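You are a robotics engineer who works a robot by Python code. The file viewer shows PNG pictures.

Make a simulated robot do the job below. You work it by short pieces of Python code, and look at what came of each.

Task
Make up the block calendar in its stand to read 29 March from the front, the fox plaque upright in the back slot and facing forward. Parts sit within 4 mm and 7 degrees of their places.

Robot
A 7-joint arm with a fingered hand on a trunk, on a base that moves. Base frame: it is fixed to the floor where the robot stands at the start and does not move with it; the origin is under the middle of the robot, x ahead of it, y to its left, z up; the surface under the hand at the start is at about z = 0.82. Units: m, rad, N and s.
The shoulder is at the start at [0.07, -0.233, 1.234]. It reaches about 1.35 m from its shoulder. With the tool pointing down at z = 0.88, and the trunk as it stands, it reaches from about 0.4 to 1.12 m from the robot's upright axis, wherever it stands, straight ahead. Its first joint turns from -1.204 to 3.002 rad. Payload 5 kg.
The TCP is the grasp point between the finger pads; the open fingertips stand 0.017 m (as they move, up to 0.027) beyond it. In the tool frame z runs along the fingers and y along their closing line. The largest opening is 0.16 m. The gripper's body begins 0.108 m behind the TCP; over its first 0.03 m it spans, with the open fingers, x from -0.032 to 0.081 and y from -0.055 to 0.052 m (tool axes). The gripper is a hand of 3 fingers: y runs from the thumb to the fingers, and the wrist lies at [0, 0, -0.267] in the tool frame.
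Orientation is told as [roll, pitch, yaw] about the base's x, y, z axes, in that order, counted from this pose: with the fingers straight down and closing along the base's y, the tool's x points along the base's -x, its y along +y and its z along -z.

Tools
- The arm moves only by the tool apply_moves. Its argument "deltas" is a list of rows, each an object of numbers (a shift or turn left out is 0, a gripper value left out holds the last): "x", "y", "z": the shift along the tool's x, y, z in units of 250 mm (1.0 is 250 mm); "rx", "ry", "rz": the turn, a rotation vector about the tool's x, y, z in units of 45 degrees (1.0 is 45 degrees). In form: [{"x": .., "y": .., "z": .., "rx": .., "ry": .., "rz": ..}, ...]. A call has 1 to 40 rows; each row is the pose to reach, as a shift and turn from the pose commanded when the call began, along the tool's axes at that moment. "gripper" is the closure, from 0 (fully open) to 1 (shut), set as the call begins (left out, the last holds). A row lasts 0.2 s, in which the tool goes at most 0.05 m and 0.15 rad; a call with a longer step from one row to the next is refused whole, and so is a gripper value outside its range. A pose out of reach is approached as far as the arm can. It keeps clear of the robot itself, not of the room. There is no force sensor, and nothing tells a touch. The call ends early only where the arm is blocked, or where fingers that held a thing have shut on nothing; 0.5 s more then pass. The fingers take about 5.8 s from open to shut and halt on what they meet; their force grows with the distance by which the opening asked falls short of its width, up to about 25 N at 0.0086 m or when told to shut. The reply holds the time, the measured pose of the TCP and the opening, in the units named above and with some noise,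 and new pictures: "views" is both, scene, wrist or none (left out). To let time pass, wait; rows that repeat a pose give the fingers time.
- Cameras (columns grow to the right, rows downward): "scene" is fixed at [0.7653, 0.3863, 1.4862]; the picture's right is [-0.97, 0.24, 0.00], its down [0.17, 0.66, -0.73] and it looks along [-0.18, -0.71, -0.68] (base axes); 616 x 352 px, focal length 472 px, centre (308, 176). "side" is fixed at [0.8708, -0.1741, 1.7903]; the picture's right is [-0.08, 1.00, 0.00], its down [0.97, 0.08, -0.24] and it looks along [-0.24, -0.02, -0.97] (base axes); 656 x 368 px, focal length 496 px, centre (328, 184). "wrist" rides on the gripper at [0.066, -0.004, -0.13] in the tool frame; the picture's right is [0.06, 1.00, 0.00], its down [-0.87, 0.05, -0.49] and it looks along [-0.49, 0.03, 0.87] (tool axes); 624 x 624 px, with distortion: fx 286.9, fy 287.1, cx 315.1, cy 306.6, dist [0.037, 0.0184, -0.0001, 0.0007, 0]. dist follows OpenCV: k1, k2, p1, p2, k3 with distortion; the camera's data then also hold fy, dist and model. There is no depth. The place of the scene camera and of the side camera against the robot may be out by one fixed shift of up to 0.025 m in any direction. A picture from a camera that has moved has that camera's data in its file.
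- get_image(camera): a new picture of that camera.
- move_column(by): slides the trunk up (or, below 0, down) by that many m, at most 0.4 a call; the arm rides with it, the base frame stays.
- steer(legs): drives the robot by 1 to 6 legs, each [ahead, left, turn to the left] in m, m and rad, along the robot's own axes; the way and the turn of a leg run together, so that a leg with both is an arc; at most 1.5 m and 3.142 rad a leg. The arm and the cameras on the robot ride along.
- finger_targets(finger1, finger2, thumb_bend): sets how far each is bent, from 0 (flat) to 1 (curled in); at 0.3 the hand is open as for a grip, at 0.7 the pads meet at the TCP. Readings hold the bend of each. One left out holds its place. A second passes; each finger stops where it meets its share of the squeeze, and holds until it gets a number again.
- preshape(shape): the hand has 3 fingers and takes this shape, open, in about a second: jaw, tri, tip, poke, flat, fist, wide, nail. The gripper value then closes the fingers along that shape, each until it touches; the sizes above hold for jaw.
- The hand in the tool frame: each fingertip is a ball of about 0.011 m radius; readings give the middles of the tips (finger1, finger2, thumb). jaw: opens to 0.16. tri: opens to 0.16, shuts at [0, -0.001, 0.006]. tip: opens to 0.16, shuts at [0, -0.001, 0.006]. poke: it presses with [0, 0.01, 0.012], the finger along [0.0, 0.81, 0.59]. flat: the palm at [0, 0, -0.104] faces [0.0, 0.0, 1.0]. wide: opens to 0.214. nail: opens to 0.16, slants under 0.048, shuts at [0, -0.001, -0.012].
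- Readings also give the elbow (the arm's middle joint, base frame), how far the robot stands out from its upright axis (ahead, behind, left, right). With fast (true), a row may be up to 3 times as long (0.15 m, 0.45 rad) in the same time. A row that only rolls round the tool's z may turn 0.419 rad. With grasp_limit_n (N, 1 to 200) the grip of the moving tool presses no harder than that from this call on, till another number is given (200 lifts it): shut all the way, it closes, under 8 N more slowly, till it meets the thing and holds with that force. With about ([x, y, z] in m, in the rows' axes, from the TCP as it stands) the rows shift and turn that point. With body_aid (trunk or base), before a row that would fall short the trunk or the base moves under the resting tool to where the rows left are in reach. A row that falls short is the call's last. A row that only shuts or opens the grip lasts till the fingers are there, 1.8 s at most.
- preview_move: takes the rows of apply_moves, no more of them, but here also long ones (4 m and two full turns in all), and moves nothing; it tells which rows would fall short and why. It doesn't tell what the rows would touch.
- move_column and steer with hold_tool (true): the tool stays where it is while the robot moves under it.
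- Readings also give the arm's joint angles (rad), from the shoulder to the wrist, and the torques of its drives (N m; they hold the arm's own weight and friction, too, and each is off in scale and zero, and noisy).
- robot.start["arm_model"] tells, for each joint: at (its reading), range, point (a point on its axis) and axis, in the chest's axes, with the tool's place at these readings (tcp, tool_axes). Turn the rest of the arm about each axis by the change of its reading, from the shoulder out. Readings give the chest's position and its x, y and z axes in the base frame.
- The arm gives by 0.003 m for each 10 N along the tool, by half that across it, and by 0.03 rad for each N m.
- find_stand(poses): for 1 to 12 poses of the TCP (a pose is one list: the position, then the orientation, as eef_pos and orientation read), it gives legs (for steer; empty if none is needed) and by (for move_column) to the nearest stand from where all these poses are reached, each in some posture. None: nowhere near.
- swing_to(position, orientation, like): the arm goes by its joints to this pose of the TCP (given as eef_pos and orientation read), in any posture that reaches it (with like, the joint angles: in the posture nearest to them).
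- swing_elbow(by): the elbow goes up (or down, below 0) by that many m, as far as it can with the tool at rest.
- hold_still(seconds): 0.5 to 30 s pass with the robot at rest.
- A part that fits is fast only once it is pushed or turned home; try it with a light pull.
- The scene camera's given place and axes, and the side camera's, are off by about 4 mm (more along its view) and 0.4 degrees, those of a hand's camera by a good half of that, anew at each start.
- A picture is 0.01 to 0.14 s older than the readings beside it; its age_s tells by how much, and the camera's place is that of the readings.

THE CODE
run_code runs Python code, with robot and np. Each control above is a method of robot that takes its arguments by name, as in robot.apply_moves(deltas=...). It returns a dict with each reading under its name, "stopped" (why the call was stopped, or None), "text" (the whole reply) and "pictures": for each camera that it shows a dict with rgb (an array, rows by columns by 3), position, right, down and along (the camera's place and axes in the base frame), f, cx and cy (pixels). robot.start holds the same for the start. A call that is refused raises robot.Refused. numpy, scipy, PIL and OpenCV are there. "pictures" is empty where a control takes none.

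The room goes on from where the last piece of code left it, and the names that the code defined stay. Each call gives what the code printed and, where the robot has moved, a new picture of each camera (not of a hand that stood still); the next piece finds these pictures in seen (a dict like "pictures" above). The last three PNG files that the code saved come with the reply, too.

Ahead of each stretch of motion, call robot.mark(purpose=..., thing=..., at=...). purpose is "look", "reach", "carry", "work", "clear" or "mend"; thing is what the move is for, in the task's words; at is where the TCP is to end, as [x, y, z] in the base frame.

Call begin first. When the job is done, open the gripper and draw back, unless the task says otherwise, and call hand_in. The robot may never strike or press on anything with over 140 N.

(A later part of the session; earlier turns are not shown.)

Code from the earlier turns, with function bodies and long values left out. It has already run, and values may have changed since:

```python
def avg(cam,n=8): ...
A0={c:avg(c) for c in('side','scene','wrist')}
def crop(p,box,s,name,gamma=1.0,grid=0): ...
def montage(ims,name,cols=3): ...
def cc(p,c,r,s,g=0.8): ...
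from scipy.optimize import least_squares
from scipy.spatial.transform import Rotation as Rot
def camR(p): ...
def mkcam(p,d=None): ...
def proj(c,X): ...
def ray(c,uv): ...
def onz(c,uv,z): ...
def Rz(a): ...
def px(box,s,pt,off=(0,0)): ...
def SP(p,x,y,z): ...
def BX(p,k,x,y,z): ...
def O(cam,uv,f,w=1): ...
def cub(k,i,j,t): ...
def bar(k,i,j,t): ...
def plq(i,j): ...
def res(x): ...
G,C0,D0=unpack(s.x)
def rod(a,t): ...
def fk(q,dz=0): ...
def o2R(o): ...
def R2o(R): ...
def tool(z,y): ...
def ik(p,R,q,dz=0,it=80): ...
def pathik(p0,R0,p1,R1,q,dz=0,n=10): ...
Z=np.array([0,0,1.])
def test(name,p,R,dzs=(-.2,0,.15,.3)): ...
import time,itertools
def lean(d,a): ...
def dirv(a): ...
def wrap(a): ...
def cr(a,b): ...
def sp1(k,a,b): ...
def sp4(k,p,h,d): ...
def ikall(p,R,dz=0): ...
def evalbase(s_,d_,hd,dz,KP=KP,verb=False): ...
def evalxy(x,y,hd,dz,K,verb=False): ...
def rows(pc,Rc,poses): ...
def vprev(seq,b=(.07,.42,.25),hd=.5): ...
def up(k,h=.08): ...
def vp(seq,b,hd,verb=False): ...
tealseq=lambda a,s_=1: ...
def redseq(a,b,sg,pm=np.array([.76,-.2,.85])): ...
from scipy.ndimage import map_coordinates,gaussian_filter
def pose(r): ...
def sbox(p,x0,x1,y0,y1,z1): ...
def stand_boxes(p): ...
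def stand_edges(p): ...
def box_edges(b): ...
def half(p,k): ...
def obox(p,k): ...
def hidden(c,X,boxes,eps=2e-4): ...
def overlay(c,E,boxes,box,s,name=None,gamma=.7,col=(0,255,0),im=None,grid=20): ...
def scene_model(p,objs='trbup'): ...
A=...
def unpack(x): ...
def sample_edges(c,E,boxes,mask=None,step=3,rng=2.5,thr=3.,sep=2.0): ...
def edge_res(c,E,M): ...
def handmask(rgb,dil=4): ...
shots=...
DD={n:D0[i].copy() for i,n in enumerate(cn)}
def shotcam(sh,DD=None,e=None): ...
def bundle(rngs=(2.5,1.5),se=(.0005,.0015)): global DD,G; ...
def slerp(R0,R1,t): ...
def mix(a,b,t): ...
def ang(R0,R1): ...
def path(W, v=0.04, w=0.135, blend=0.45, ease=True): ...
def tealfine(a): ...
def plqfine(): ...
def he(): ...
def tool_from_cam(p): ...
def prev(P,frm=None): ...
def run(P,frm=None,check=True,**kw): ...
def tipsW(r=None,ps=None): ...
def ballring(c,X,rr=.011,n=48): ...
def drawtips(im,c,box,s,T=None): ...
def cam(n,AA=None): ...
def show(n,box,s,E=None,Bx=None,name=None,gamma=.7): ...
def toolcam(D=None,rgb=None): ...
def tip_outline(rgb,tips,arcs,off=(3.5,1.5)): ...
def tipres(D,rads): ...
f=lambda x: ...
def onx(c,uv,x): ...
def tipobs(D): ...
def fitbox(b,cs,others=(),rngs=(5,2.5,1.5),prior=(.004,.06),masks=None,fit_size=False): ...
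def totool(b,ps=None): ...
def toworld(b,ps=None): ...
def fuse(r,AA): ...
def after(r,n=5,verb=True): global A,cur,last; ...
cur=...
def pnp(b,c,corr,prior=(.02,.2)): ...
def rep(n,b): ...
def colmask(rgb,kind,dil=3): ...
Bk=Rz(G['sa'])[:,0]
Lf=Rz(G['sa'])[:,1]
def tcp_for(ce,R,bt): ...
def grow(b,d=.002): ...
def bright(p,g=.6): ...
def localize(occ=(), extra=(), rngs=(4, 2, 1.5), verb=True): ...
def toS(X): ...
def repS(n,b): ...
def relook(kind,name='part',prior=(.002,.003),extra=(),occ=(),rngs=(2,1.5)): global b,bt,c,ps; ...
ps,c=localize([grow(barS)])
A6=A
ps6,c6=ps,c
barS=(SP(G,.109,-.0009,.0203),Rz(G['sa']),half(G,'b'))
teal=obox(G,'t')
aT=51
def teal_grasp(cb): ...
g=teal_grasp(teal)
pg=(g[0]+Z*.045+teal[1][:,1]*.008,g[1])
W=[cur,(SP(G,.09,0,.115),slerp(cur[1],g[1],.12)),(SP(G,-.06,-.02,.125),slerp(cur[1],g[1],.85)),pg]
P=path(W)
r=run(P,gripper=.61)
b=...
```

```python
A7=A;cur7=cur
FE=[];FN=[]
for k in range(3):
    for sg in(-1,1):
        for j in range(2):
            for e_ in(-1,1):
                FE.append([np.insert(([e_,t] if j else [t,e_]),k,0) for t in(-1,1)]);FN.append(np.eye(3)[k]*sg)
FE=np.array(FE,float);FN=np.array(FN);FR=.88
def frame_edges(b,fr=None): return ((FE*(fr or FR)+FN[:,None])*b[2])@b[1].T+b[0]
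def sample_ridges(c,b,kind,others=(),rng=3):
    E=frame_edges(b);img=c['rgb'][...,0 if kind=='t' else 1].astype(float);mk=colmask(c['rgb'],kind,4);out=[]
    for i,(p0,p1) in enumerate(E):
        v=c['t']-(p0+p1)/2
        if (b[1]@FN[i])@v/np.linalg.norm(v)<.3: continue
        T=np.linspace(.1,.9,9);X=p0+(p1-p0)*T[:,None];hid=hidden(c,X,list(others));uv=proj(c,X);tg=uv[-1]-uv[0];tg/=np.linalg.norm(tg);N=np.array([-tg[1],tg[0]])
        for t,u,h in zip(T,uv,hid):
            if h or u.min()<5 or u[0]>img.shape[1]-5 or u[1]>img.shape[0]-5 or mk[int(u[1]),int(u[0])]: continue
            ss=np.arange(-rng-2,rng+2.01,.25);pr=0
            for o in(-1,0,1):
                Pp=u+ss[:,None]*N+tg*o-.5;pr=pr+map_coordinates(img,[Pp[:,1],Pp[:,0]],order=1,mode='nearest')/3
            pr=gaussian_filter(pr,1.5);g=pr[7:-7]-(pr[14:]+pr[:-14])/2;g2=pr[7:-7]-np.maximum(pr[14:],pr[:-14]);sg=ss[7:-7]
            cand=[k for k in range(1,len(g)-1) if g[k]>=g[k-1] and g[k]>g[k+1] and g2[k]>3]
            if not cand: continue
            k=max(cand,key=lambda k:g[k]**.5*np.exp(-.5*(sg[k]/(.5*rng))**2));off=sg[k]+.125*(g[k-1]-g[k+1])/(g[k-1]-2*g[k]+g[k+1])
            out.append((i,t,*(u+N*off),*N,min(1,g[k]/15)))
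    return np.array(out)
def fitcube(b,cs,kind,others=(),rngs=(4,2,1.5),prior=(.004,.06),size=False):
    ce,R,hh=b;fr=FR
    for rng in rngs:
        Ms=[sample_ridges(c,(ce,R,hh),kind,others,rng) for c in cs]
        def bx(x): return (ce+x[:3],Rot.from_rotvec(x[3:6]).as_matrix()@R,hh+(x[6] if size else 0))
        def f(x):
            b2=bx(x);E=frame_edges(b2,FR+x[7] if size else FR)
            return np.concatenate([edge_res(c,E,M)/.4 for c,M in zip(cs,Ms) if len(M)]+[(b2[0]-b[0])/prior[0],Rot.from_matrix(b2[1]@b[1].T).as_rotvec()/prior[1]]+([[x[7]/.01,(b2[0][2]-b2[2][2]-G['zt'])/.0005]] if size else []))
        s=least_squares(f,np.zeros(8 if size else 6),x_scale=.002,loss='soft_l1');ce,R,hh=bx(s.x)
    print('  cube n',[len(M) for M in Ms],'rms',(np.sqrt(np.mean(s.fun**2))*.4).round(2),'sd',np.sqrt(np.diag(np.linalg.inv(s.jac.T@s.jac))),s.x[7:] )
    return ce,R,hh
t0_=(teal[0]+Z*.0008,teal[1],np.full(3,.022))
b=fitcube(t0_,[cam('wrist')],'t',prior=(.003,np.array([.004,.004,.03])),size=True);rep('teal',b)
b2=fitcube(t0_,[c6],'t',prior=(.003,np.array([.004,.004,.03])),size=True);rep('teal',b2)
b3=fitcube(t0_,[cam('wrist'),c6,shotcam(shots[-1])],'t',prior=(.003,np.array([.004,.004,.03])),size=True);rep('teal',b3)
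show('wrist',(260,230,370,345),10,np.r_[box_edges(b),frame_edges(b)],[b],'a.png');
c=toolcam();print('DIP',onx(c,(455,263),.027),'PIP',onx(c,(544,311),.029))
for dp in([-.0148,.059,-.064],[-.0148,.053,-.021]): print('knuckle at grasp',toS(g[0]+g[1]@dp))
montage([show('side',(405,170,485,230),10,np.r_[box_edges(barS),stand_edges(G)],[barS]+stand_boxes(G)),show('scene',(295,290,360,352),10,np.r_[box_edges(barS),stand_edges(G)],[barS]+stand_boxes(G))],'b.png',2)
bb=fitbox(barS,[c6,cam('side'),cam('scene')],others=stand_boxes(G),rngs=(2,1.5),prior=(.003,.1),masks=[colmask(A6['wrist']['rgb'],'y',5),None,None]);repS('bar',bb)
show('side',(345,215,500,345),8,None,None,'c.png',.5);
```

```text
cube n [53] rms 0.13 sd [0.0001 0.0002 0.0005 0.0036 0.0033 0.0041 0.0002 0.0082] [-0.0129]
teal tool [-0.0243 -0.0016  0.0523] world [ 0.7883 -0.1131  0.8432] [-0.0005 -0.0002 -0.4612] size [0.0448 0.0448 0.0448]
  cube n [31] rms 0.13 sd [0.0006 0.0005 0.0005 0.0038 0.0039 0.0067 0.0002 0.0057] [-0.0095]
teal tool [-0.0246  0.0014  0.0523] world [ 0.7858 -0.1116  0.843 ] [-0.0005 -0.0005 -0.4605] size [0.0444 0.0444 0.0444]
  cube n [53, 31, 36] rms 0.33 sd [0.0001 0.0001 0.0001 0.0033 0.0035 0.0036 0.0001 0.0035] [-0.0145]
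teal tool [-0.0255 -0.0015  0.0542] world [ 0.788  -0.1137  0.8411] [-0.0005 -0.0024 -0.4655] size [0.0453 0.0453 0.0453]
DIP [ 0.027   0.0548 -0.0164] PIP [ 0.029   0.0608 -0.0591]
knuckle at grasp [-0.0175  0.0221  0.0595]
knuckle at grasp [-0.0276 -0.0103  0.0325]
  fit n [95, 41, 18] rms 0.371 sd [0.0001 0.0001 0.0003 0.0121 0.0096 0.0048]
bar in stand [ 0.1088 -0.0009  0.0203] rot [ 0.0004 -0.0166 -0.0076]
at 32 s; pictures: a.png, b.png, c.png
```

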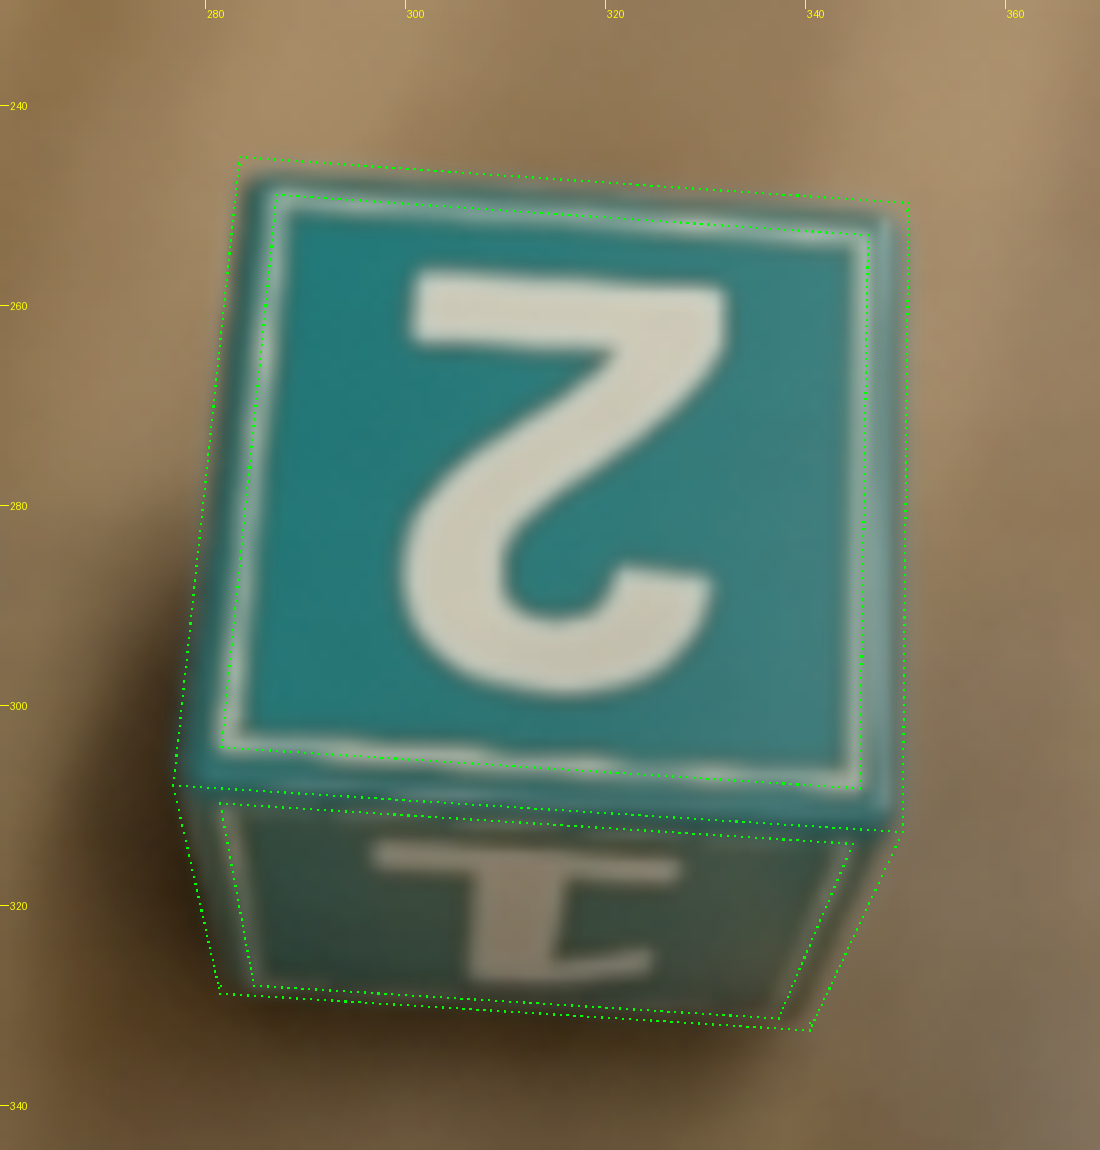

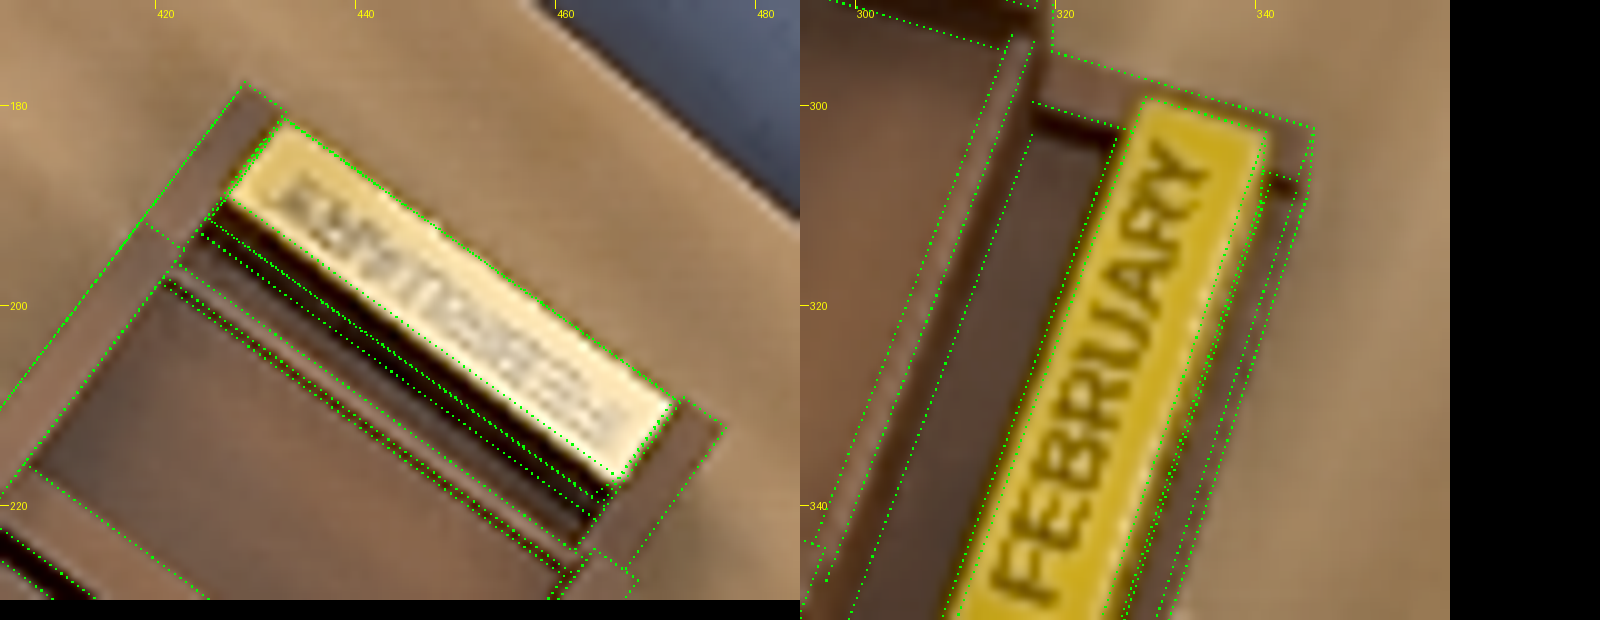

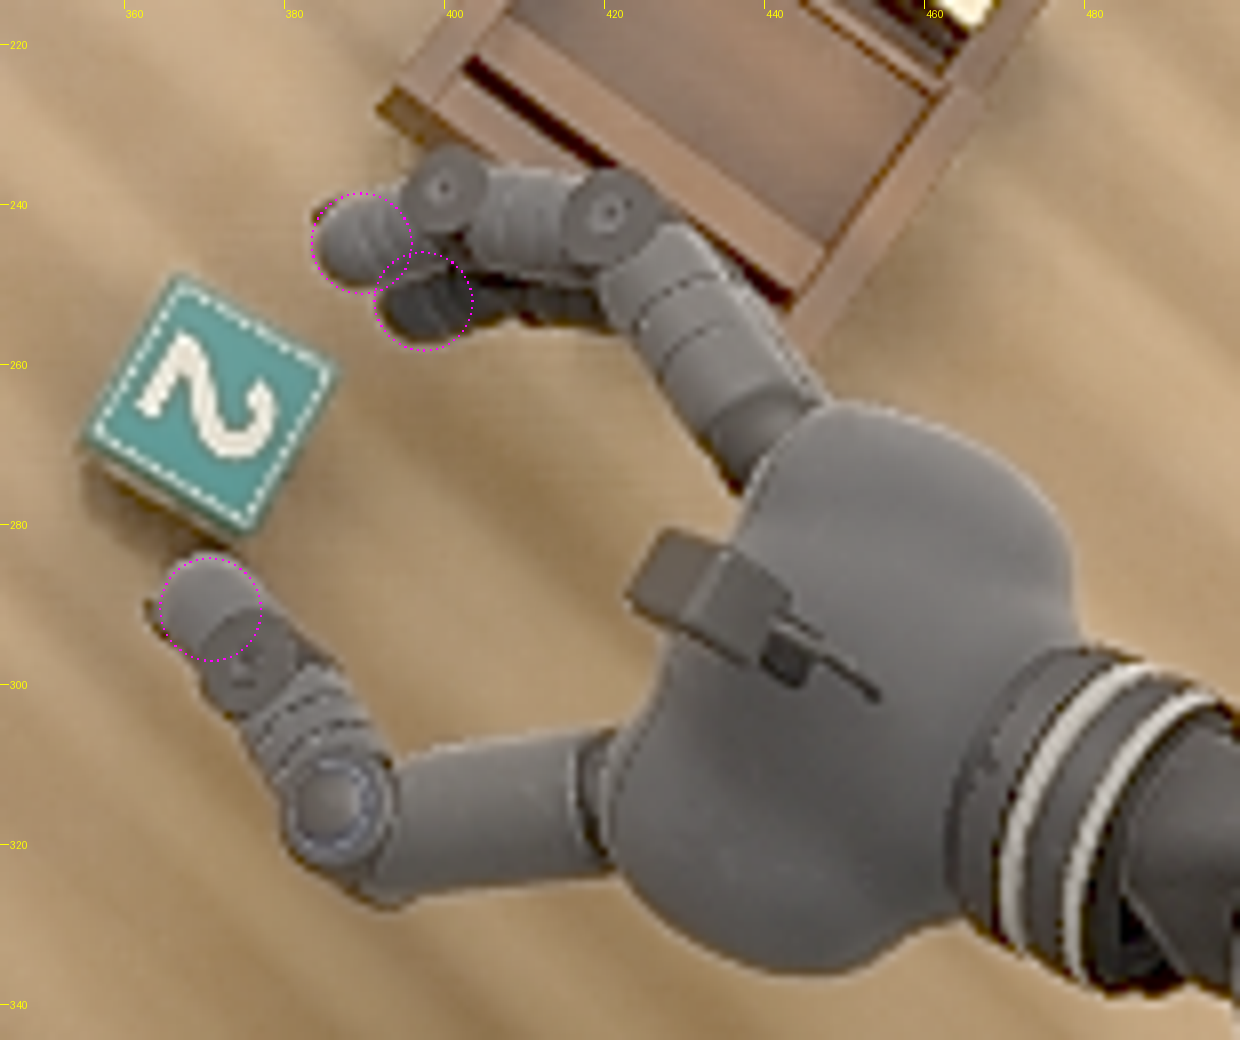

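```python
FR=.868;G['c']=.0445;barS=(bb[0],Rz(G['sa']-.007),bb[2])
flat=np.array([.003,.003,.03])
teal=fitcube((b[0],Rz(-.461),half(G,'t')),[cam('wrist')],'t',prior=(np.array([.003,.003,.001]),flat));teal=(teal[0],Rz(-.462),teal[2]);rep('teal',teal)
aT=50.3
def teal_grasp(cb):
    T=cb[1];Rg=tool(lean(T[:,1],aT),-T[:,0]);return (cb[0]+T[:,1]*.0135+Z*.0055-Rg[:,2]*.0056+Rg[:,1]*.0005,Rg)
g=teal_grasp(teal)
r=run(path([cur,g],v=.02));after(r);print(g[0],R2o(g[1]))
b=fitcube(teal,[cam('wrist')],'t',rngs=(7,3,1.5),prior=(.003,flat));rep('teal',b)
def tips_in(b,ps=None): return (tipsW(ps=ps)-b[0])@b[1]
print(tips_in(b))
show('wrist',(200,210,440,360),6,np.r_[box_edges(b),frame_edges(b)],[b],'a.png');
```

```text
cube n [54] rms 0.13 sd [0.0001 0.0002 0.0003 0.0028 0.0026 0.004 ] []
teal tool [-0.0238 -0.0016  0.0514] world [ 0.7885 -0.1128  0.8441] [ 0.     0.    -0.462] size [0.0445 0.0445 0.0445]
stopped None; time_s 33.4; grip_width 0.0626; bend [0.54, 0.54, 0.54]; fingertips [[0.0154, 0.0418, 0.0057], [-0.015, 0.0415, 0.0059], [0.0002, -0.0435, 0.0046]]; joint angles [1.484, 0.028, -2.559, 1.321, -1.463, 0.0, -0.152]; elbow [0.7284, 0.0019, 1.435];
pose [ 0.797  -0.0949  0.8544] [0.0017 0.8847 1.1082]
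[ 0.796  -0.0966  0.8532] [0.     0.8779 1.1088]
  cube n [46] rms 0.13 sd [0.0001 0.0002 0.0002 0.0028 0.0029 0.0034] []
teal tool [0.0043 0.0003 0.0211] world [ 0.7882 -0.1118  0.8444] [-0.0008 -0.0002 -0.4651] size [0.0445 0.0445 0.0445]
[[-0.0414  0.0049  0.0184]
 [-0.0412  0.024  -0.0052]
 [ 0.0438  0.0155  0.0072]]
at 33 s; pictures: scene, wrist, side, a.png
```

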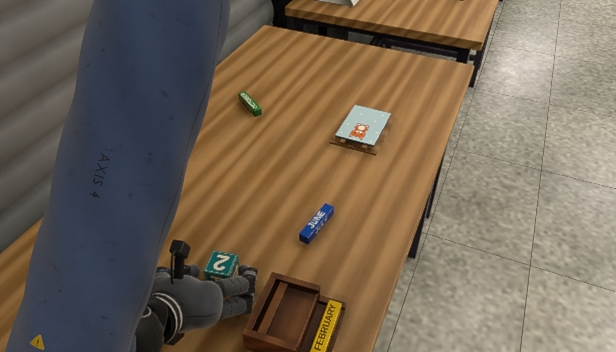

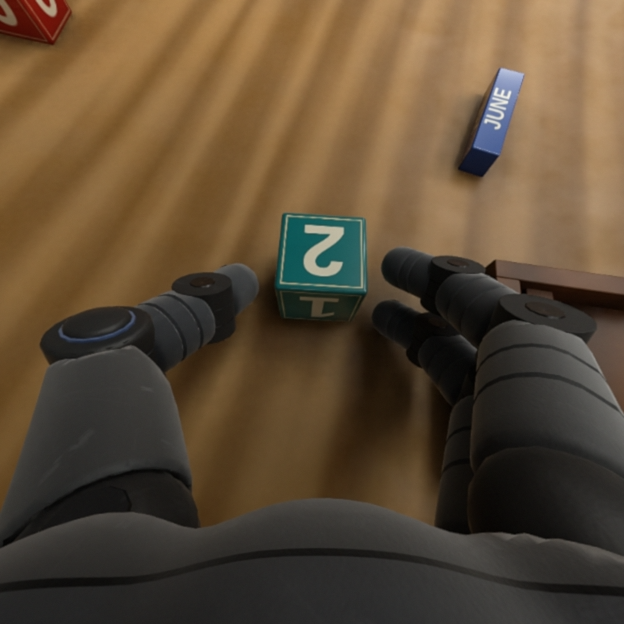

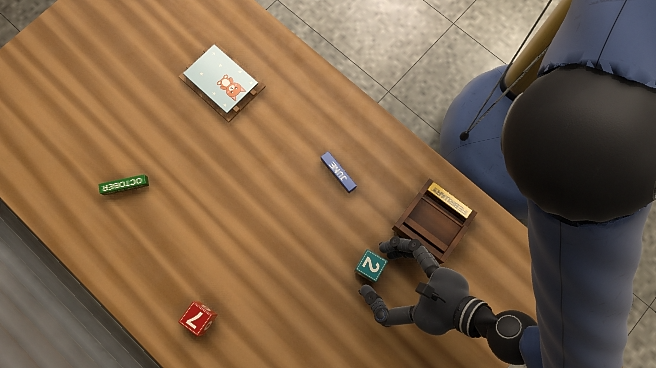

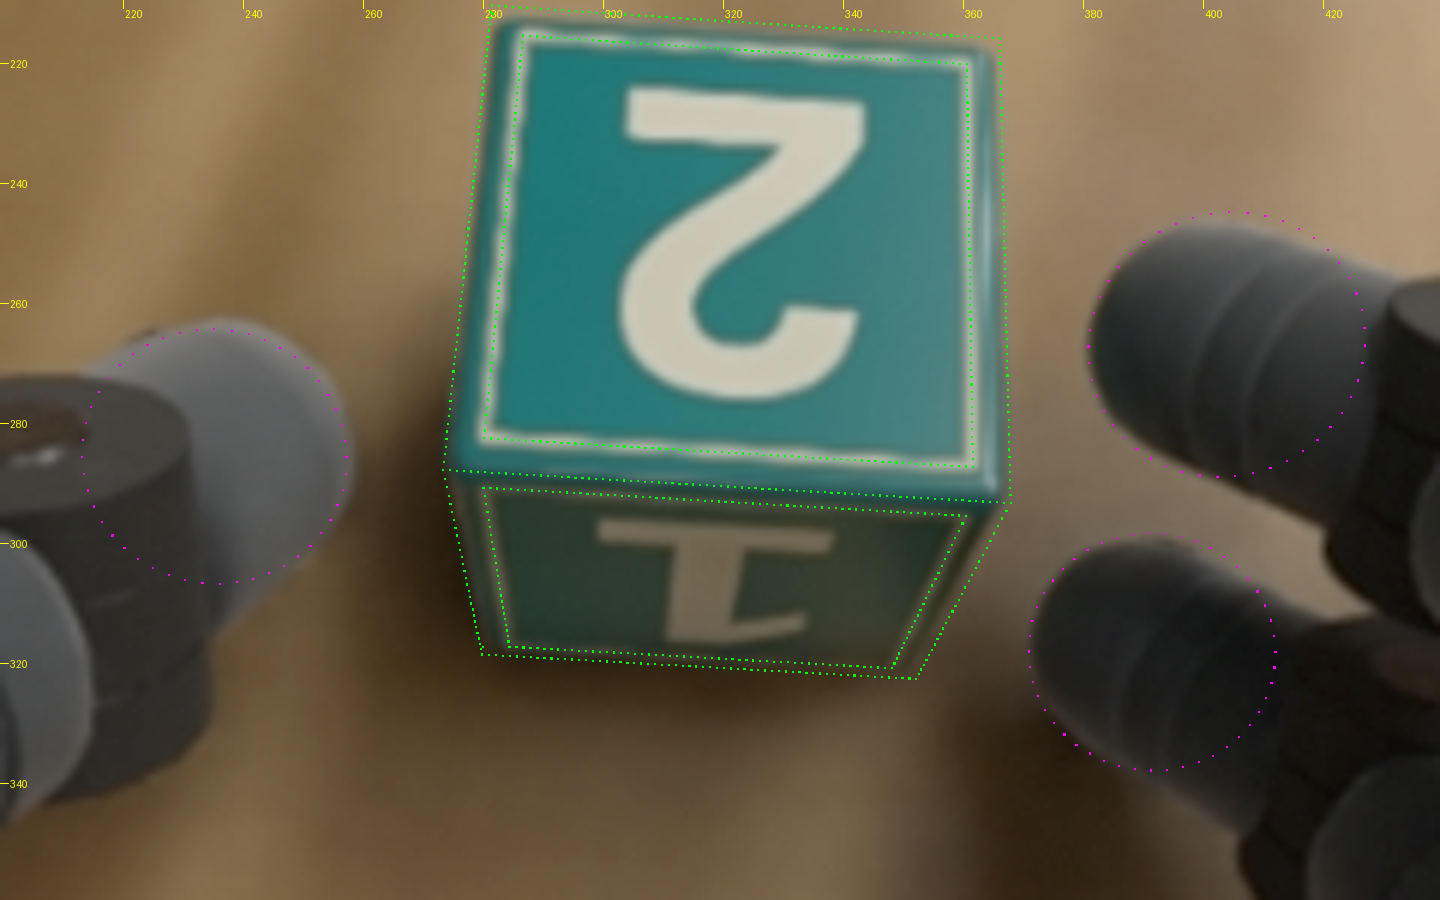

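```python
G['c']=.045;b=(b[0]-Z*.001,b[1],half(G,'t'))
t_=(cur[0]+cur[1][:,2]*.0018,cur[1])
r=run([t_,t_,t_,t_],gripper=1.0,grasp_limit_n=10,check=False);after(r)
b=fitcube(b,[cam('wrist')],'t',rngs=(6,3,1.5),prior=(.003,.02));rep('teal',b);print(tips_in(b));bt=totool(b)
show('wrist',(200,200,440,360),6,np.r_[box_edges(b),frame_edges(b)],[b],'a.png');
```

```text
stopped None; time_s 34.6; grip_width 0.041; bend [0.59, 0.59, 0.6]; fingertips [[0.0148, 0.0317, 0.0062], [-0.0152, 0.0323, 0.0062], [-0.0001, -0.0317, 0.0048]]; joint angles [1.482, 0.03, -2.56, 1.319, -1.461, -0.002, -0.154]; elbow [0.7256, 0.0052, 1.4292];
pose [ 0.797  -0.0965  0.8527] [0.0029 0.8846 1.1092]
  cube n [43] rms 0.13 sd [0.0002 0.0003 0.0003 0.0066 0.0095 0.0046] []
teal tool [ 0.0036 -0.0006  0.0207] world [ 0.7893 -0.1131  0.8424] [ 0.0007 -0.0032 -0.4701] size [0.045 0.045 0.045]
[[-0.0323  0.0039  0.018 ]
 [-0.0331  0.0229 -0.0052]
 [ 0.031   0.0148  0.007 ]]
at 35 s; pictures: scene, wrist, side, a.png
```

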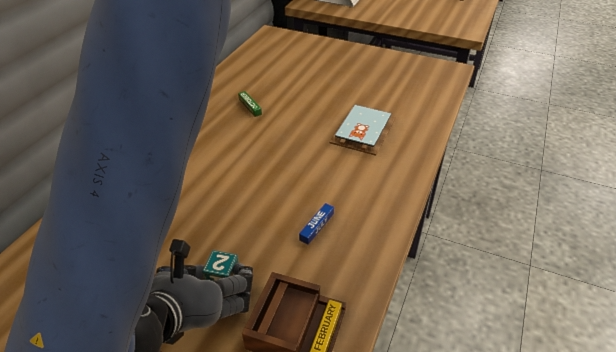

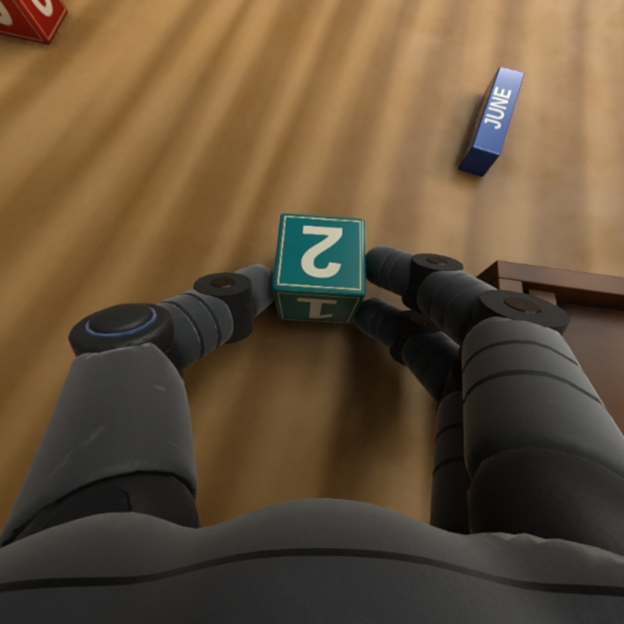

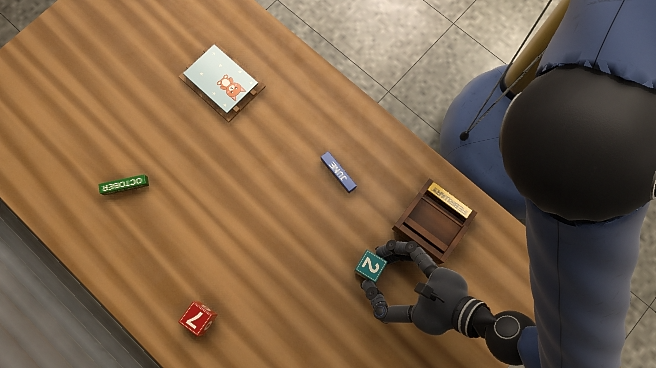

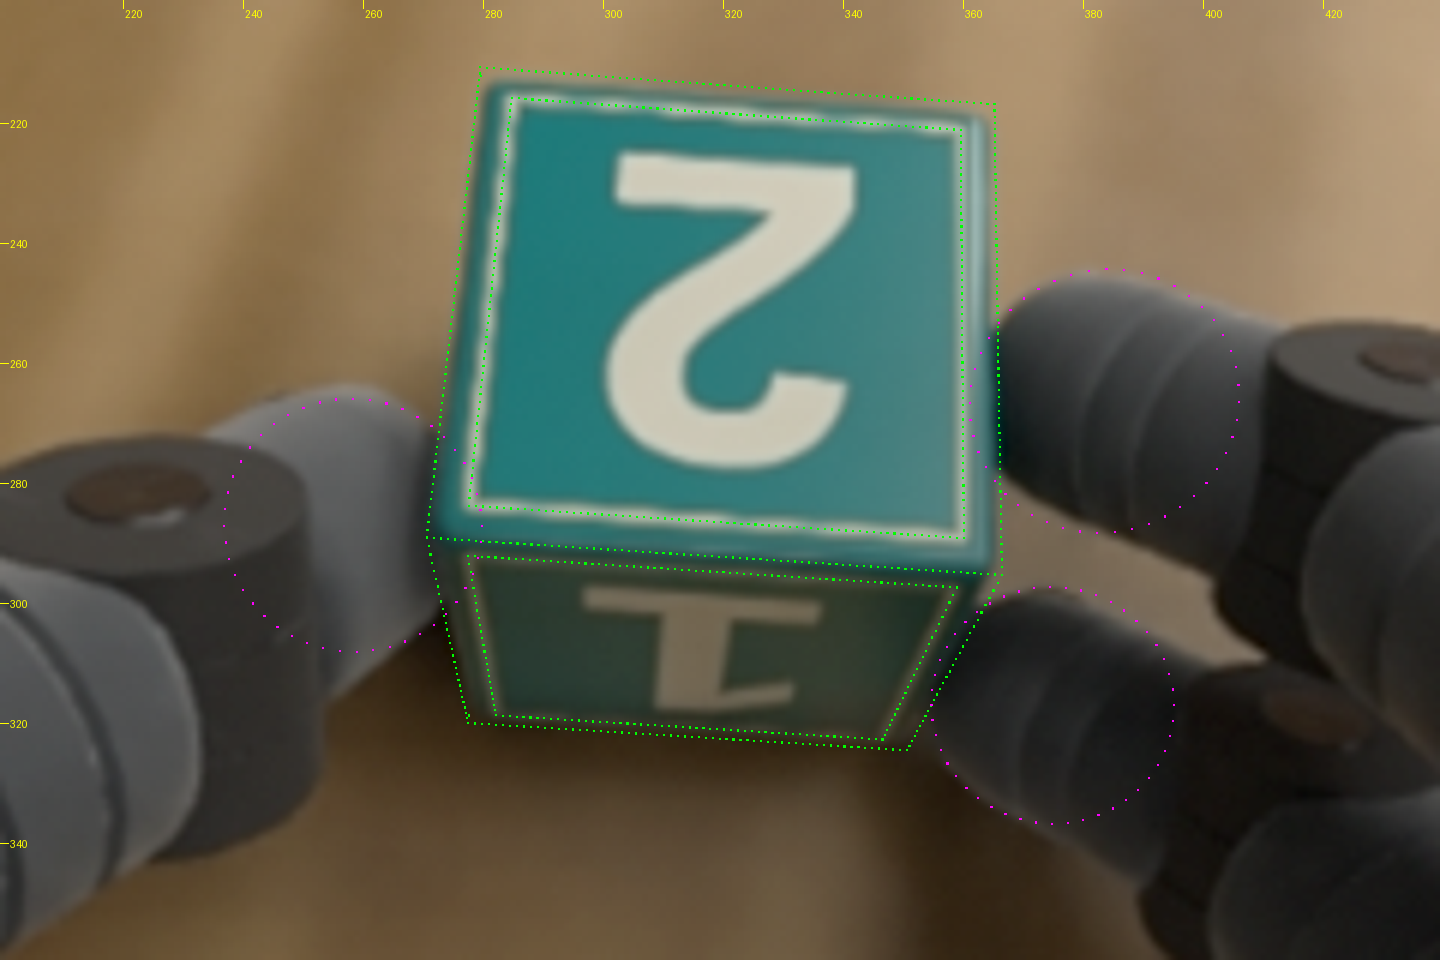

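```python
G['c']=.0446;b=fitcube((b[0],b[1],half(G,'t')),[cam('wrist')],'t',prior=(.003,.01));bt=totool(b)
RT=np.c_[-Lf,Z,-Bk];xb=.054
fin=tcp_for(SP(G,xb,.0232,.0523),RT,bt);tgt=up(fin,.024)
robot.mark(purpose='carry',thing='teal day cube (2)',at=fin[0].round(3).tolist())
m=(SP(G,-.005,-.003,.14),tool(lean(dirv(105),33),dirv(105)))
P=path([cur,(cur[0]+Z*.085,slerp(cur[1],m[1],.2)),m,(tgt[0]+Z*.04,slerp(m[1],tgt[1],.95)),tgt],v=.035,w=.125)
print(len(P));print(toS([toworld(bt,p)[0] for p in P]));print(prev(P+[fin]))
r=run(P);after(r);print(tgt[0],R2o(tgt[1]))
def relookc(kind,extra=(),prior=(.003,.02),rngs=(3,1.5)):
    global ps,c,b,bt
    ps,c=localize([grow(toworld(bt),.003)]+[grow(x,.0015) for x in extra])
    b=fitcube(toworld(bt,ps),[c],kind,others=stand_boxes(G)+list(extra),rngs=rngs,prior=prior);bt=totool(b,ps)
    print('cube in stand',toS(b[0]),'rot',Rz(G['sa']).T@Rot.from_matrix(b[1]@RT.T).as_rotvec(),' in tool',bt[0]);print(toS(tipsW(ps=ps)))
relookc('t',[barS],rngs=(6,3,1.5))
overlay(c,np.r_[box_edges(b),stand_edges(G),box_edges(barS)],[b,barS]+stand_boxes(G),(110,20,450,350),4,'a.png');
```

```text
cube n [43] rms 0.13 sd [0.0002 0.0002 0.0003 0.0055 0.0071 0.0039] []
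21
[[-0.087  -0.0446  0.0376]
 [-0.0869 -0.0442  0.0673]
 [-0.0831 -0.0425  0.0933]
 [-0.0752 -0.0394  0.1051]
 [-0.0659 -0.0358  0.1102]
 [-0.0559 -0.0319  0.1126]
 [-0.046  -0.028   0.1149]
 [-0.0362 -0.024   0.1171]
 [-0.0266 -0.0199  0.1187]
 [-0.0173 -0.0158  0.1199]
 [-0.0083 -0.0116  0.1206]
 [ 0.0004 -0.0073  0.1208]
 [ 0.0088 -0.003   0.1205]
 [ 0.0168  0.0014  0.1198]
 [ 0.0246  0.0058  0.1189]
 [ 0.0322  0.0101  0.118 ]
 [ 0.0398  0.0145  0.1173]
 [ 0.0473  0.0188  0.1165]
 [ 0.0535  0.0225  0.1074]
 [ 0.0541  0.0231  0.0867]
 [ 0.054   0.0232  0.0763]]
every row is in reach
stopped None; time_s 40.2; grip_width 0.0414; bend [0.6, 0.6, 0.6]; fingertips [[0.0148, 0.0317, 0.0062], [-0.0149, 0.0318, 0.0059], [0.0004, -0.0306, 0.0051]]; joint angles [1.471, 0.539, -2.337, 2.236, -1.208, -1.216, 1.948]; elbow [0.5597, -0.22, 1.4379];
pose [0.6983 0.0261 0.9127] [-0.0072 -0.6887 -0.5634]
[0.7015 0.027  0.9148] [-0.0082 -0.6858 -0.5669]
  localize n 339 shift [0.0008 0.0003 0.    ] rot [ 0.004  -0.0002  0.0001]
  cube n [63] rms 0.12 sd [0.0002 0.0001 0.0001 0.0036 0.0035 0.0038] []
cube in stand [0.056  0.0217 0.0747] rot [-0.0036  0.0065  0.0024]  in tool [ 0.0042 -0.0004  0.0189]
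[[ 0.0726  0.0537  0.0776]
 [ 0.0498  0.0541  0.0966]
 [ 0.0615 -0.0085  0.0879]]
at 40 s; pictures: scene, wrist, side, a.png
```

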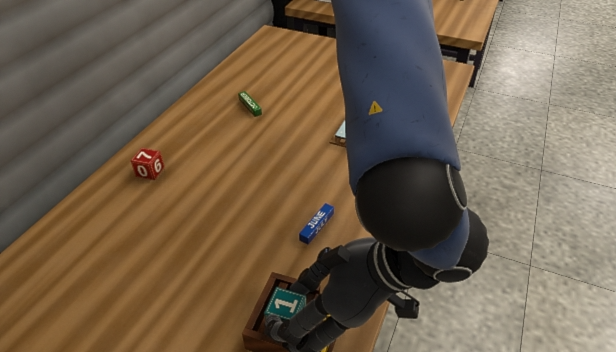

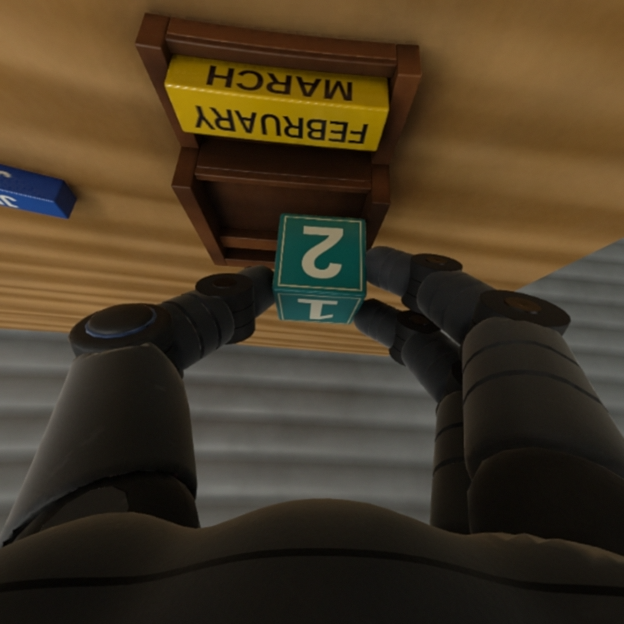

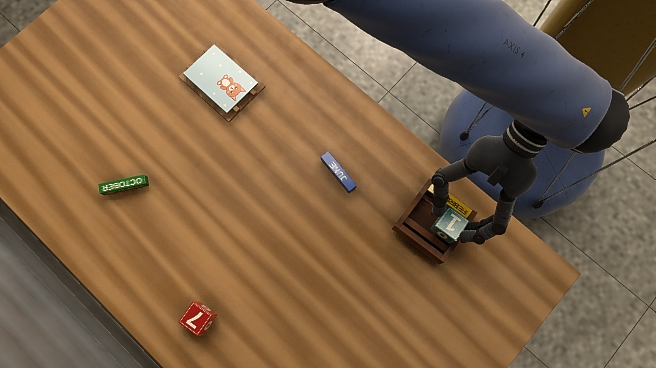

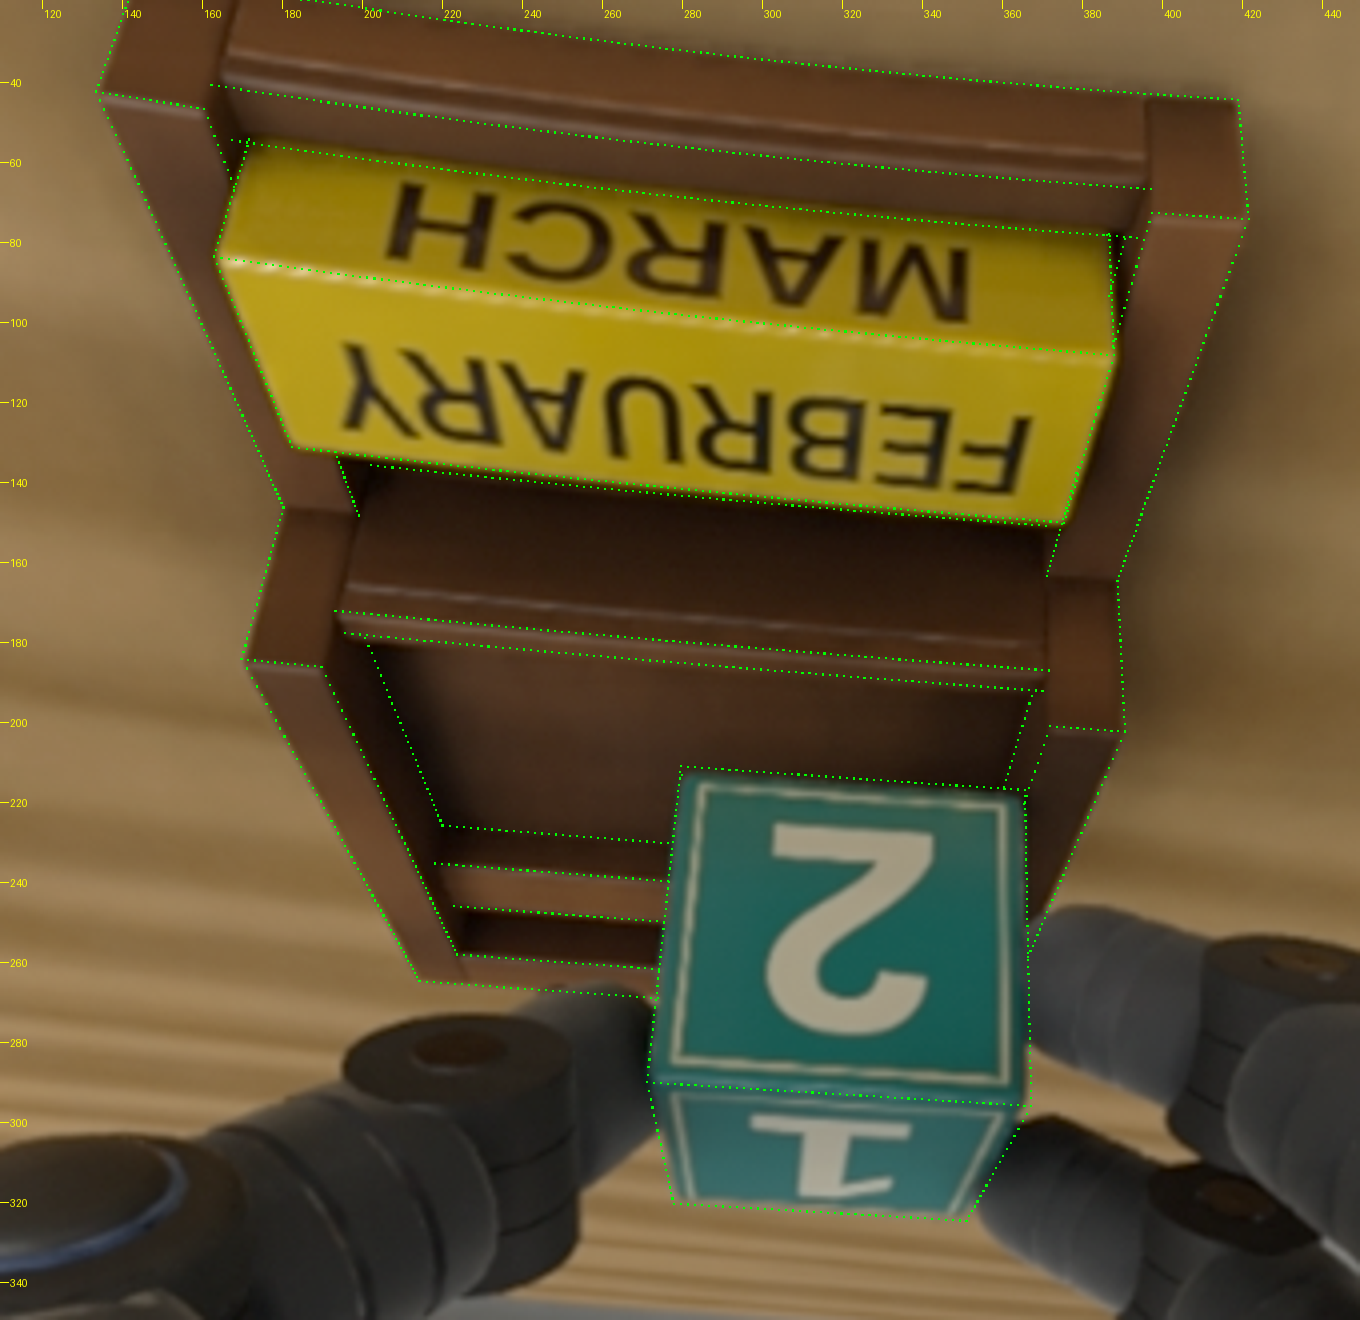

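```python
A8=A
for sh in shots: sh['objs']=sh['objs'].replace('t','').replace('r','')
shots[4]['objs']='b'
shots.append(dict(k='wrist',p=A6['wrist'],objs='u',occ=[grow(barS)]))
shots.append(dict(k='wrist',p=A7['wrist'],objs='u',occ=[grow(barS)]))
shots.append(dict(k='wrist',p=A['wrist'],objs='u',occ=[grow(barS),grow(b)]))
t0=time.time();bundle((3,1.5),se=(.0007,.002));print(time.time()-t0)
Bk=Rz(G['sa'])[:,0];Lf=Rz(G['sa'])[:,1];RT=np.c_[-Lf,Z,-Bk]
LOC={}
for n in('side','scene'):
    e=np.zeros(6);E=stand_edges(G)
    for rng in(2,1.5):
        M=sample_edges(mkcam(A0[n],DD[n]+e),E,stand_boxes(G),None,rng=rng,step=2)
        e=least_squares(lambda e:np.r_[edge_res(mkcam(A0[n],DD[n]+e),E,M)/.5,e[:3]/.001,e[3:]/.002],e,x_scale=.001,loss='soft_l1').x
    LOC[n]=DD[n]+e;print(n,e)
def lcam(n): return mkcam(A[n],LOC[n])
relookc('t',[barS])
for n in('side','scene'):
    cc_=lcam(n);M=sample_ridges(cc_,b,'t',rng=1.5)
    s=least_squares(lambda x:edge_res(cc_,frame_edges((b[0]-Bk*x[0]+Lf*x[1],b[1],b[2])),M)/.3,[0,0],x_scale=.001,loss='soft_l1');print(n,len(M),s.x)
E=np.r_[frame_edges(b),stand_edges(G)];Bx=[b,barS]+stand_boxes(G)
montage([overlay(lcam('side'),E,Bx,(405,190,480,265),11),overlay(lcam('scene'),E,Bx,(240,272,320,352),10)],'a.png',2)
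```

```text
{'zt': 0.8205, 'sx': 0.7412, 'sy': -0.0276, 'sa': -0.5779, 'W': 0.0564, 'wt': 0.0097, 'Lh': 0.0809, 'L': 0.124, 'H': 0.0447, 'h': 0.0187, 'tx': 0.7875, 'ty': -0.1132, 'ta': -0.4532, 'c': 0.0446, 'rx': 0.9072, 'ry': -0.4207, 'ra': -0.5236, 'bx': 0.8618, 'by': -0.2248, 'ba': 0.7373, 'bl': 0.0903, 'bw': 0.019, 'ux': 0.6058, 'uy': -0.1864, 'ua': -0.8247, 'px': 0.4262, 'py': -0.4455, 'pa': 0.9074, 'pl': 0.1311, 'pw': 0.091, 'pz': 0.0199, 'bwall': 0.0114, 'd0': 0.0177, 'd1': 0.0307, 'dz': 0.0385, 'l0': 0.0771, 'lz': 0.0354, 'm0': 0.0947, 'm1': 0.0979, 'mz': 0.0143, 'f0': 0.1197, 'bf': 0.0309, 'cf': 0.0099, 'sf': 0.01, 'pt': 0.004}
[[-0.0061  0.0013  0.0077  0.0075 -0.006   0.0011]
 [-0.0008 -0.0048  0.0092  0.0071 -0.0019  0.0005]
 [-0.0013 -0.0002 -0.0024  0.0036 -0.0045 -0.001 ]
 [-0.0006  0.0001  0.0002  0.     -0.0006  0.0001]
 [ 0.0002  0.0002  0.0003 -0.0011 -0.0015 -0.001 ]
 [-0.0001 -0.0003  0.001   0.0008 -0.0003 -0.0008]
 [-0.0001  0.0002 -0.0006  0.0001 -0.0003 -0.0004]
 [-0.0007 -0.0004 -0.0002  0.001  -0.0004  0.0011]
 [ 0.0003  0.0003 -0.0003 -0.0001  0.0014  0.0018]
 [ 0.0005  0.0004 -0.0002 -0.0003 -0.0001 -0.0018]]
[('side', 177, 0.24), ('scene', 333, 0.37), ('wrist', 407, 0.38), ('wrist', 410, 0.37), ('wrist', 101, 0.5), ('wrist', 355, 0.26), ('wrist', 448, 0.23), ('wrist', 102, 0.61), ('wrist', 372, 0.27)]
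3.5200910568237305
side [-0.0001  0.0001 -0.0003  0.     -0.0004 -0.0015]
scene [-0.0003  0.0002  0.001  -0.0002  0.0002 -0.0002]
  localize n 339 shift [0.0002 0.0003 0.0005] rot [ 0.0002  0.0004 -0.0006]
  cube n [63] rms 0.12 sd [0.0002 0.0001 0.0001 0.0036 0.0035 0.0038] []
cube in stand [0.0565 0.0218 0.0753] rot [-0.0031  0.0022  0.0043]  in tool [ 0.0042 -0.0001  0.019 ]
[[ 0.0732  0.0534  0.0783]
 [ 0.0504  0.0539  0.0974]
 [ 0.0621 -0.0087  0.0887]]
side 7 [81.9163 -0.3414]
scene 34 [-0.0017  0.0004]
at 40 s; pictures: a.png
```

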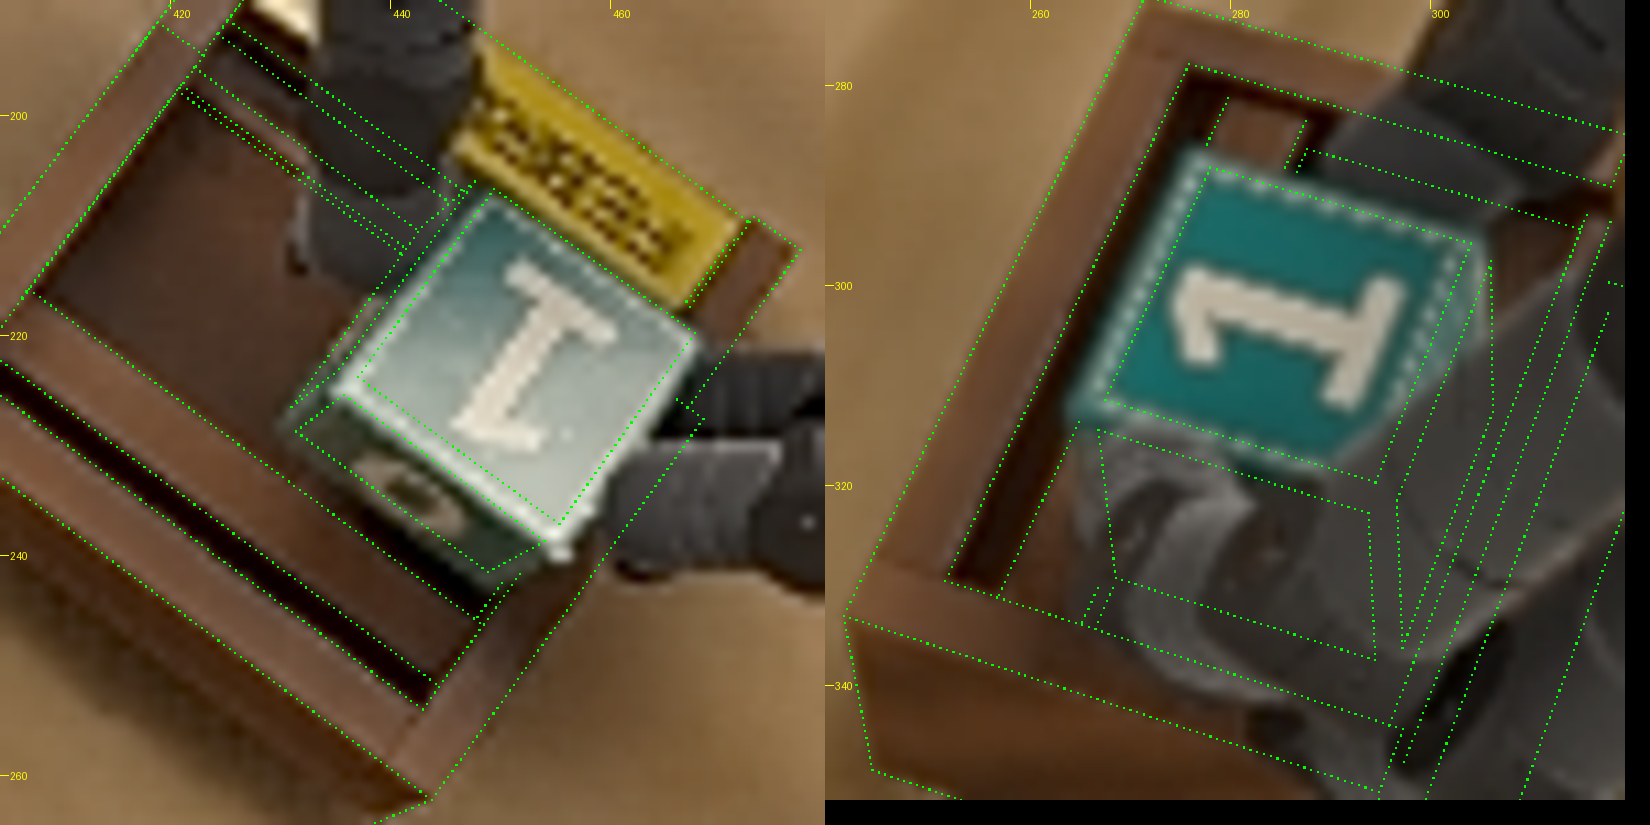

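```python
G['c']=.0452;bt=(bt[0],bt[1],half(G,'t'));barS=(SP(G,.1088,-.0009,.0207),Rz(G['sa']-.007),np.array([.01,.045,.01]))
relookc('t',[barS])
xb=.0539
tgt=tcp_for(SP(G,xb,.0225,.0645),RT,bt)
r=run([mix(ps,tgt,.4),mix(ps,tgt,.8),tgt],frm=ps);after(r);relookc('t',[barS])
def scenecheck(kind):
    cc_=lcam('scene');M=sample_ridges(cc_,b,kind,rng=1.5)
    s=least_squares(lambda x:np.r_[edge_res(cc_,frame_edges((b[0]-Bk*x[0]+Lf*x[1],b[1],b[2])),M)/.3,x/.005],[0,0],x_scale=.001,loss='soft_l1');print('scene says shift',len(M),s.x)
scenecheck('t')
E=np.r_[frame_edges(b),stand_edges(G)];Bx=[b,barS]+stand_boxes(G)
montage([overlay(lcam('side'),E,Bx,(405,190,480,265),11),overlay(lcam('scene'),E,Bx,(240,272,320,352),10)],'a.png',2)
```

```text
localize n 329 shift [0.0002 0.0004 0.0005] rot [ 0.      0.0005 -0.0009]
  cube n [63] rms 0.12 sd [0.0002 0.0001 0.0001 0.0036 0.0035 0.0038] []
cube in stand [0.0546 0.0219 0.0743] rot [-0.0034  0.0019  0.0045]  in tool [ 0.0034 -0.0001  0.021 ]
[[ 0.0732  0.0534  0.0783]
 [ 0.0504  0.0539  0.0974]
 [ 0.0621 -0.0087  0.0887]]
stopped None; time_s 41.2; grip_width 0.0414; bend [0.6, 0.6, 0.6]; fingertips [[0.0148, 0.0317, 0.0062], [-0.0149, 0.0318, 0.0059], [0.0004, -0.0306, 0.0051]]; joint angles [1.393, 0.593, -2.243, 2.213, -1.23, -1.244, 1.878]; elbow [0.5345, -0.2368, 1.4067];
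pose [0.7002 0.0249 0.9034] [-0.0067 -0.6925 -0.5722]
  localize n 321 shift [-0.0003  0.0007  0.0009] rot [0.001  0.     0.0002]
  cube n [63] rms 0.12 sd [0.0002 0.0001 0.0001 0.0036 0.0035 0.0038] []
cube in stand [0.053  0.0218 0.0653] rot [-0.0023 -0.0006 -0.0049]  in tool [ 0.0034 -0.0001  0.0211]
[[ 0.0712  0.0536  0.0694]
 [ 0.0486  0.0538  0.0886]
 [ 0.0608 -0.0087  0.0797]]
scene says shift 34 [-0.0002 -0.0001]
at 41 s; pictures: scene, wrist, side, a.png
```

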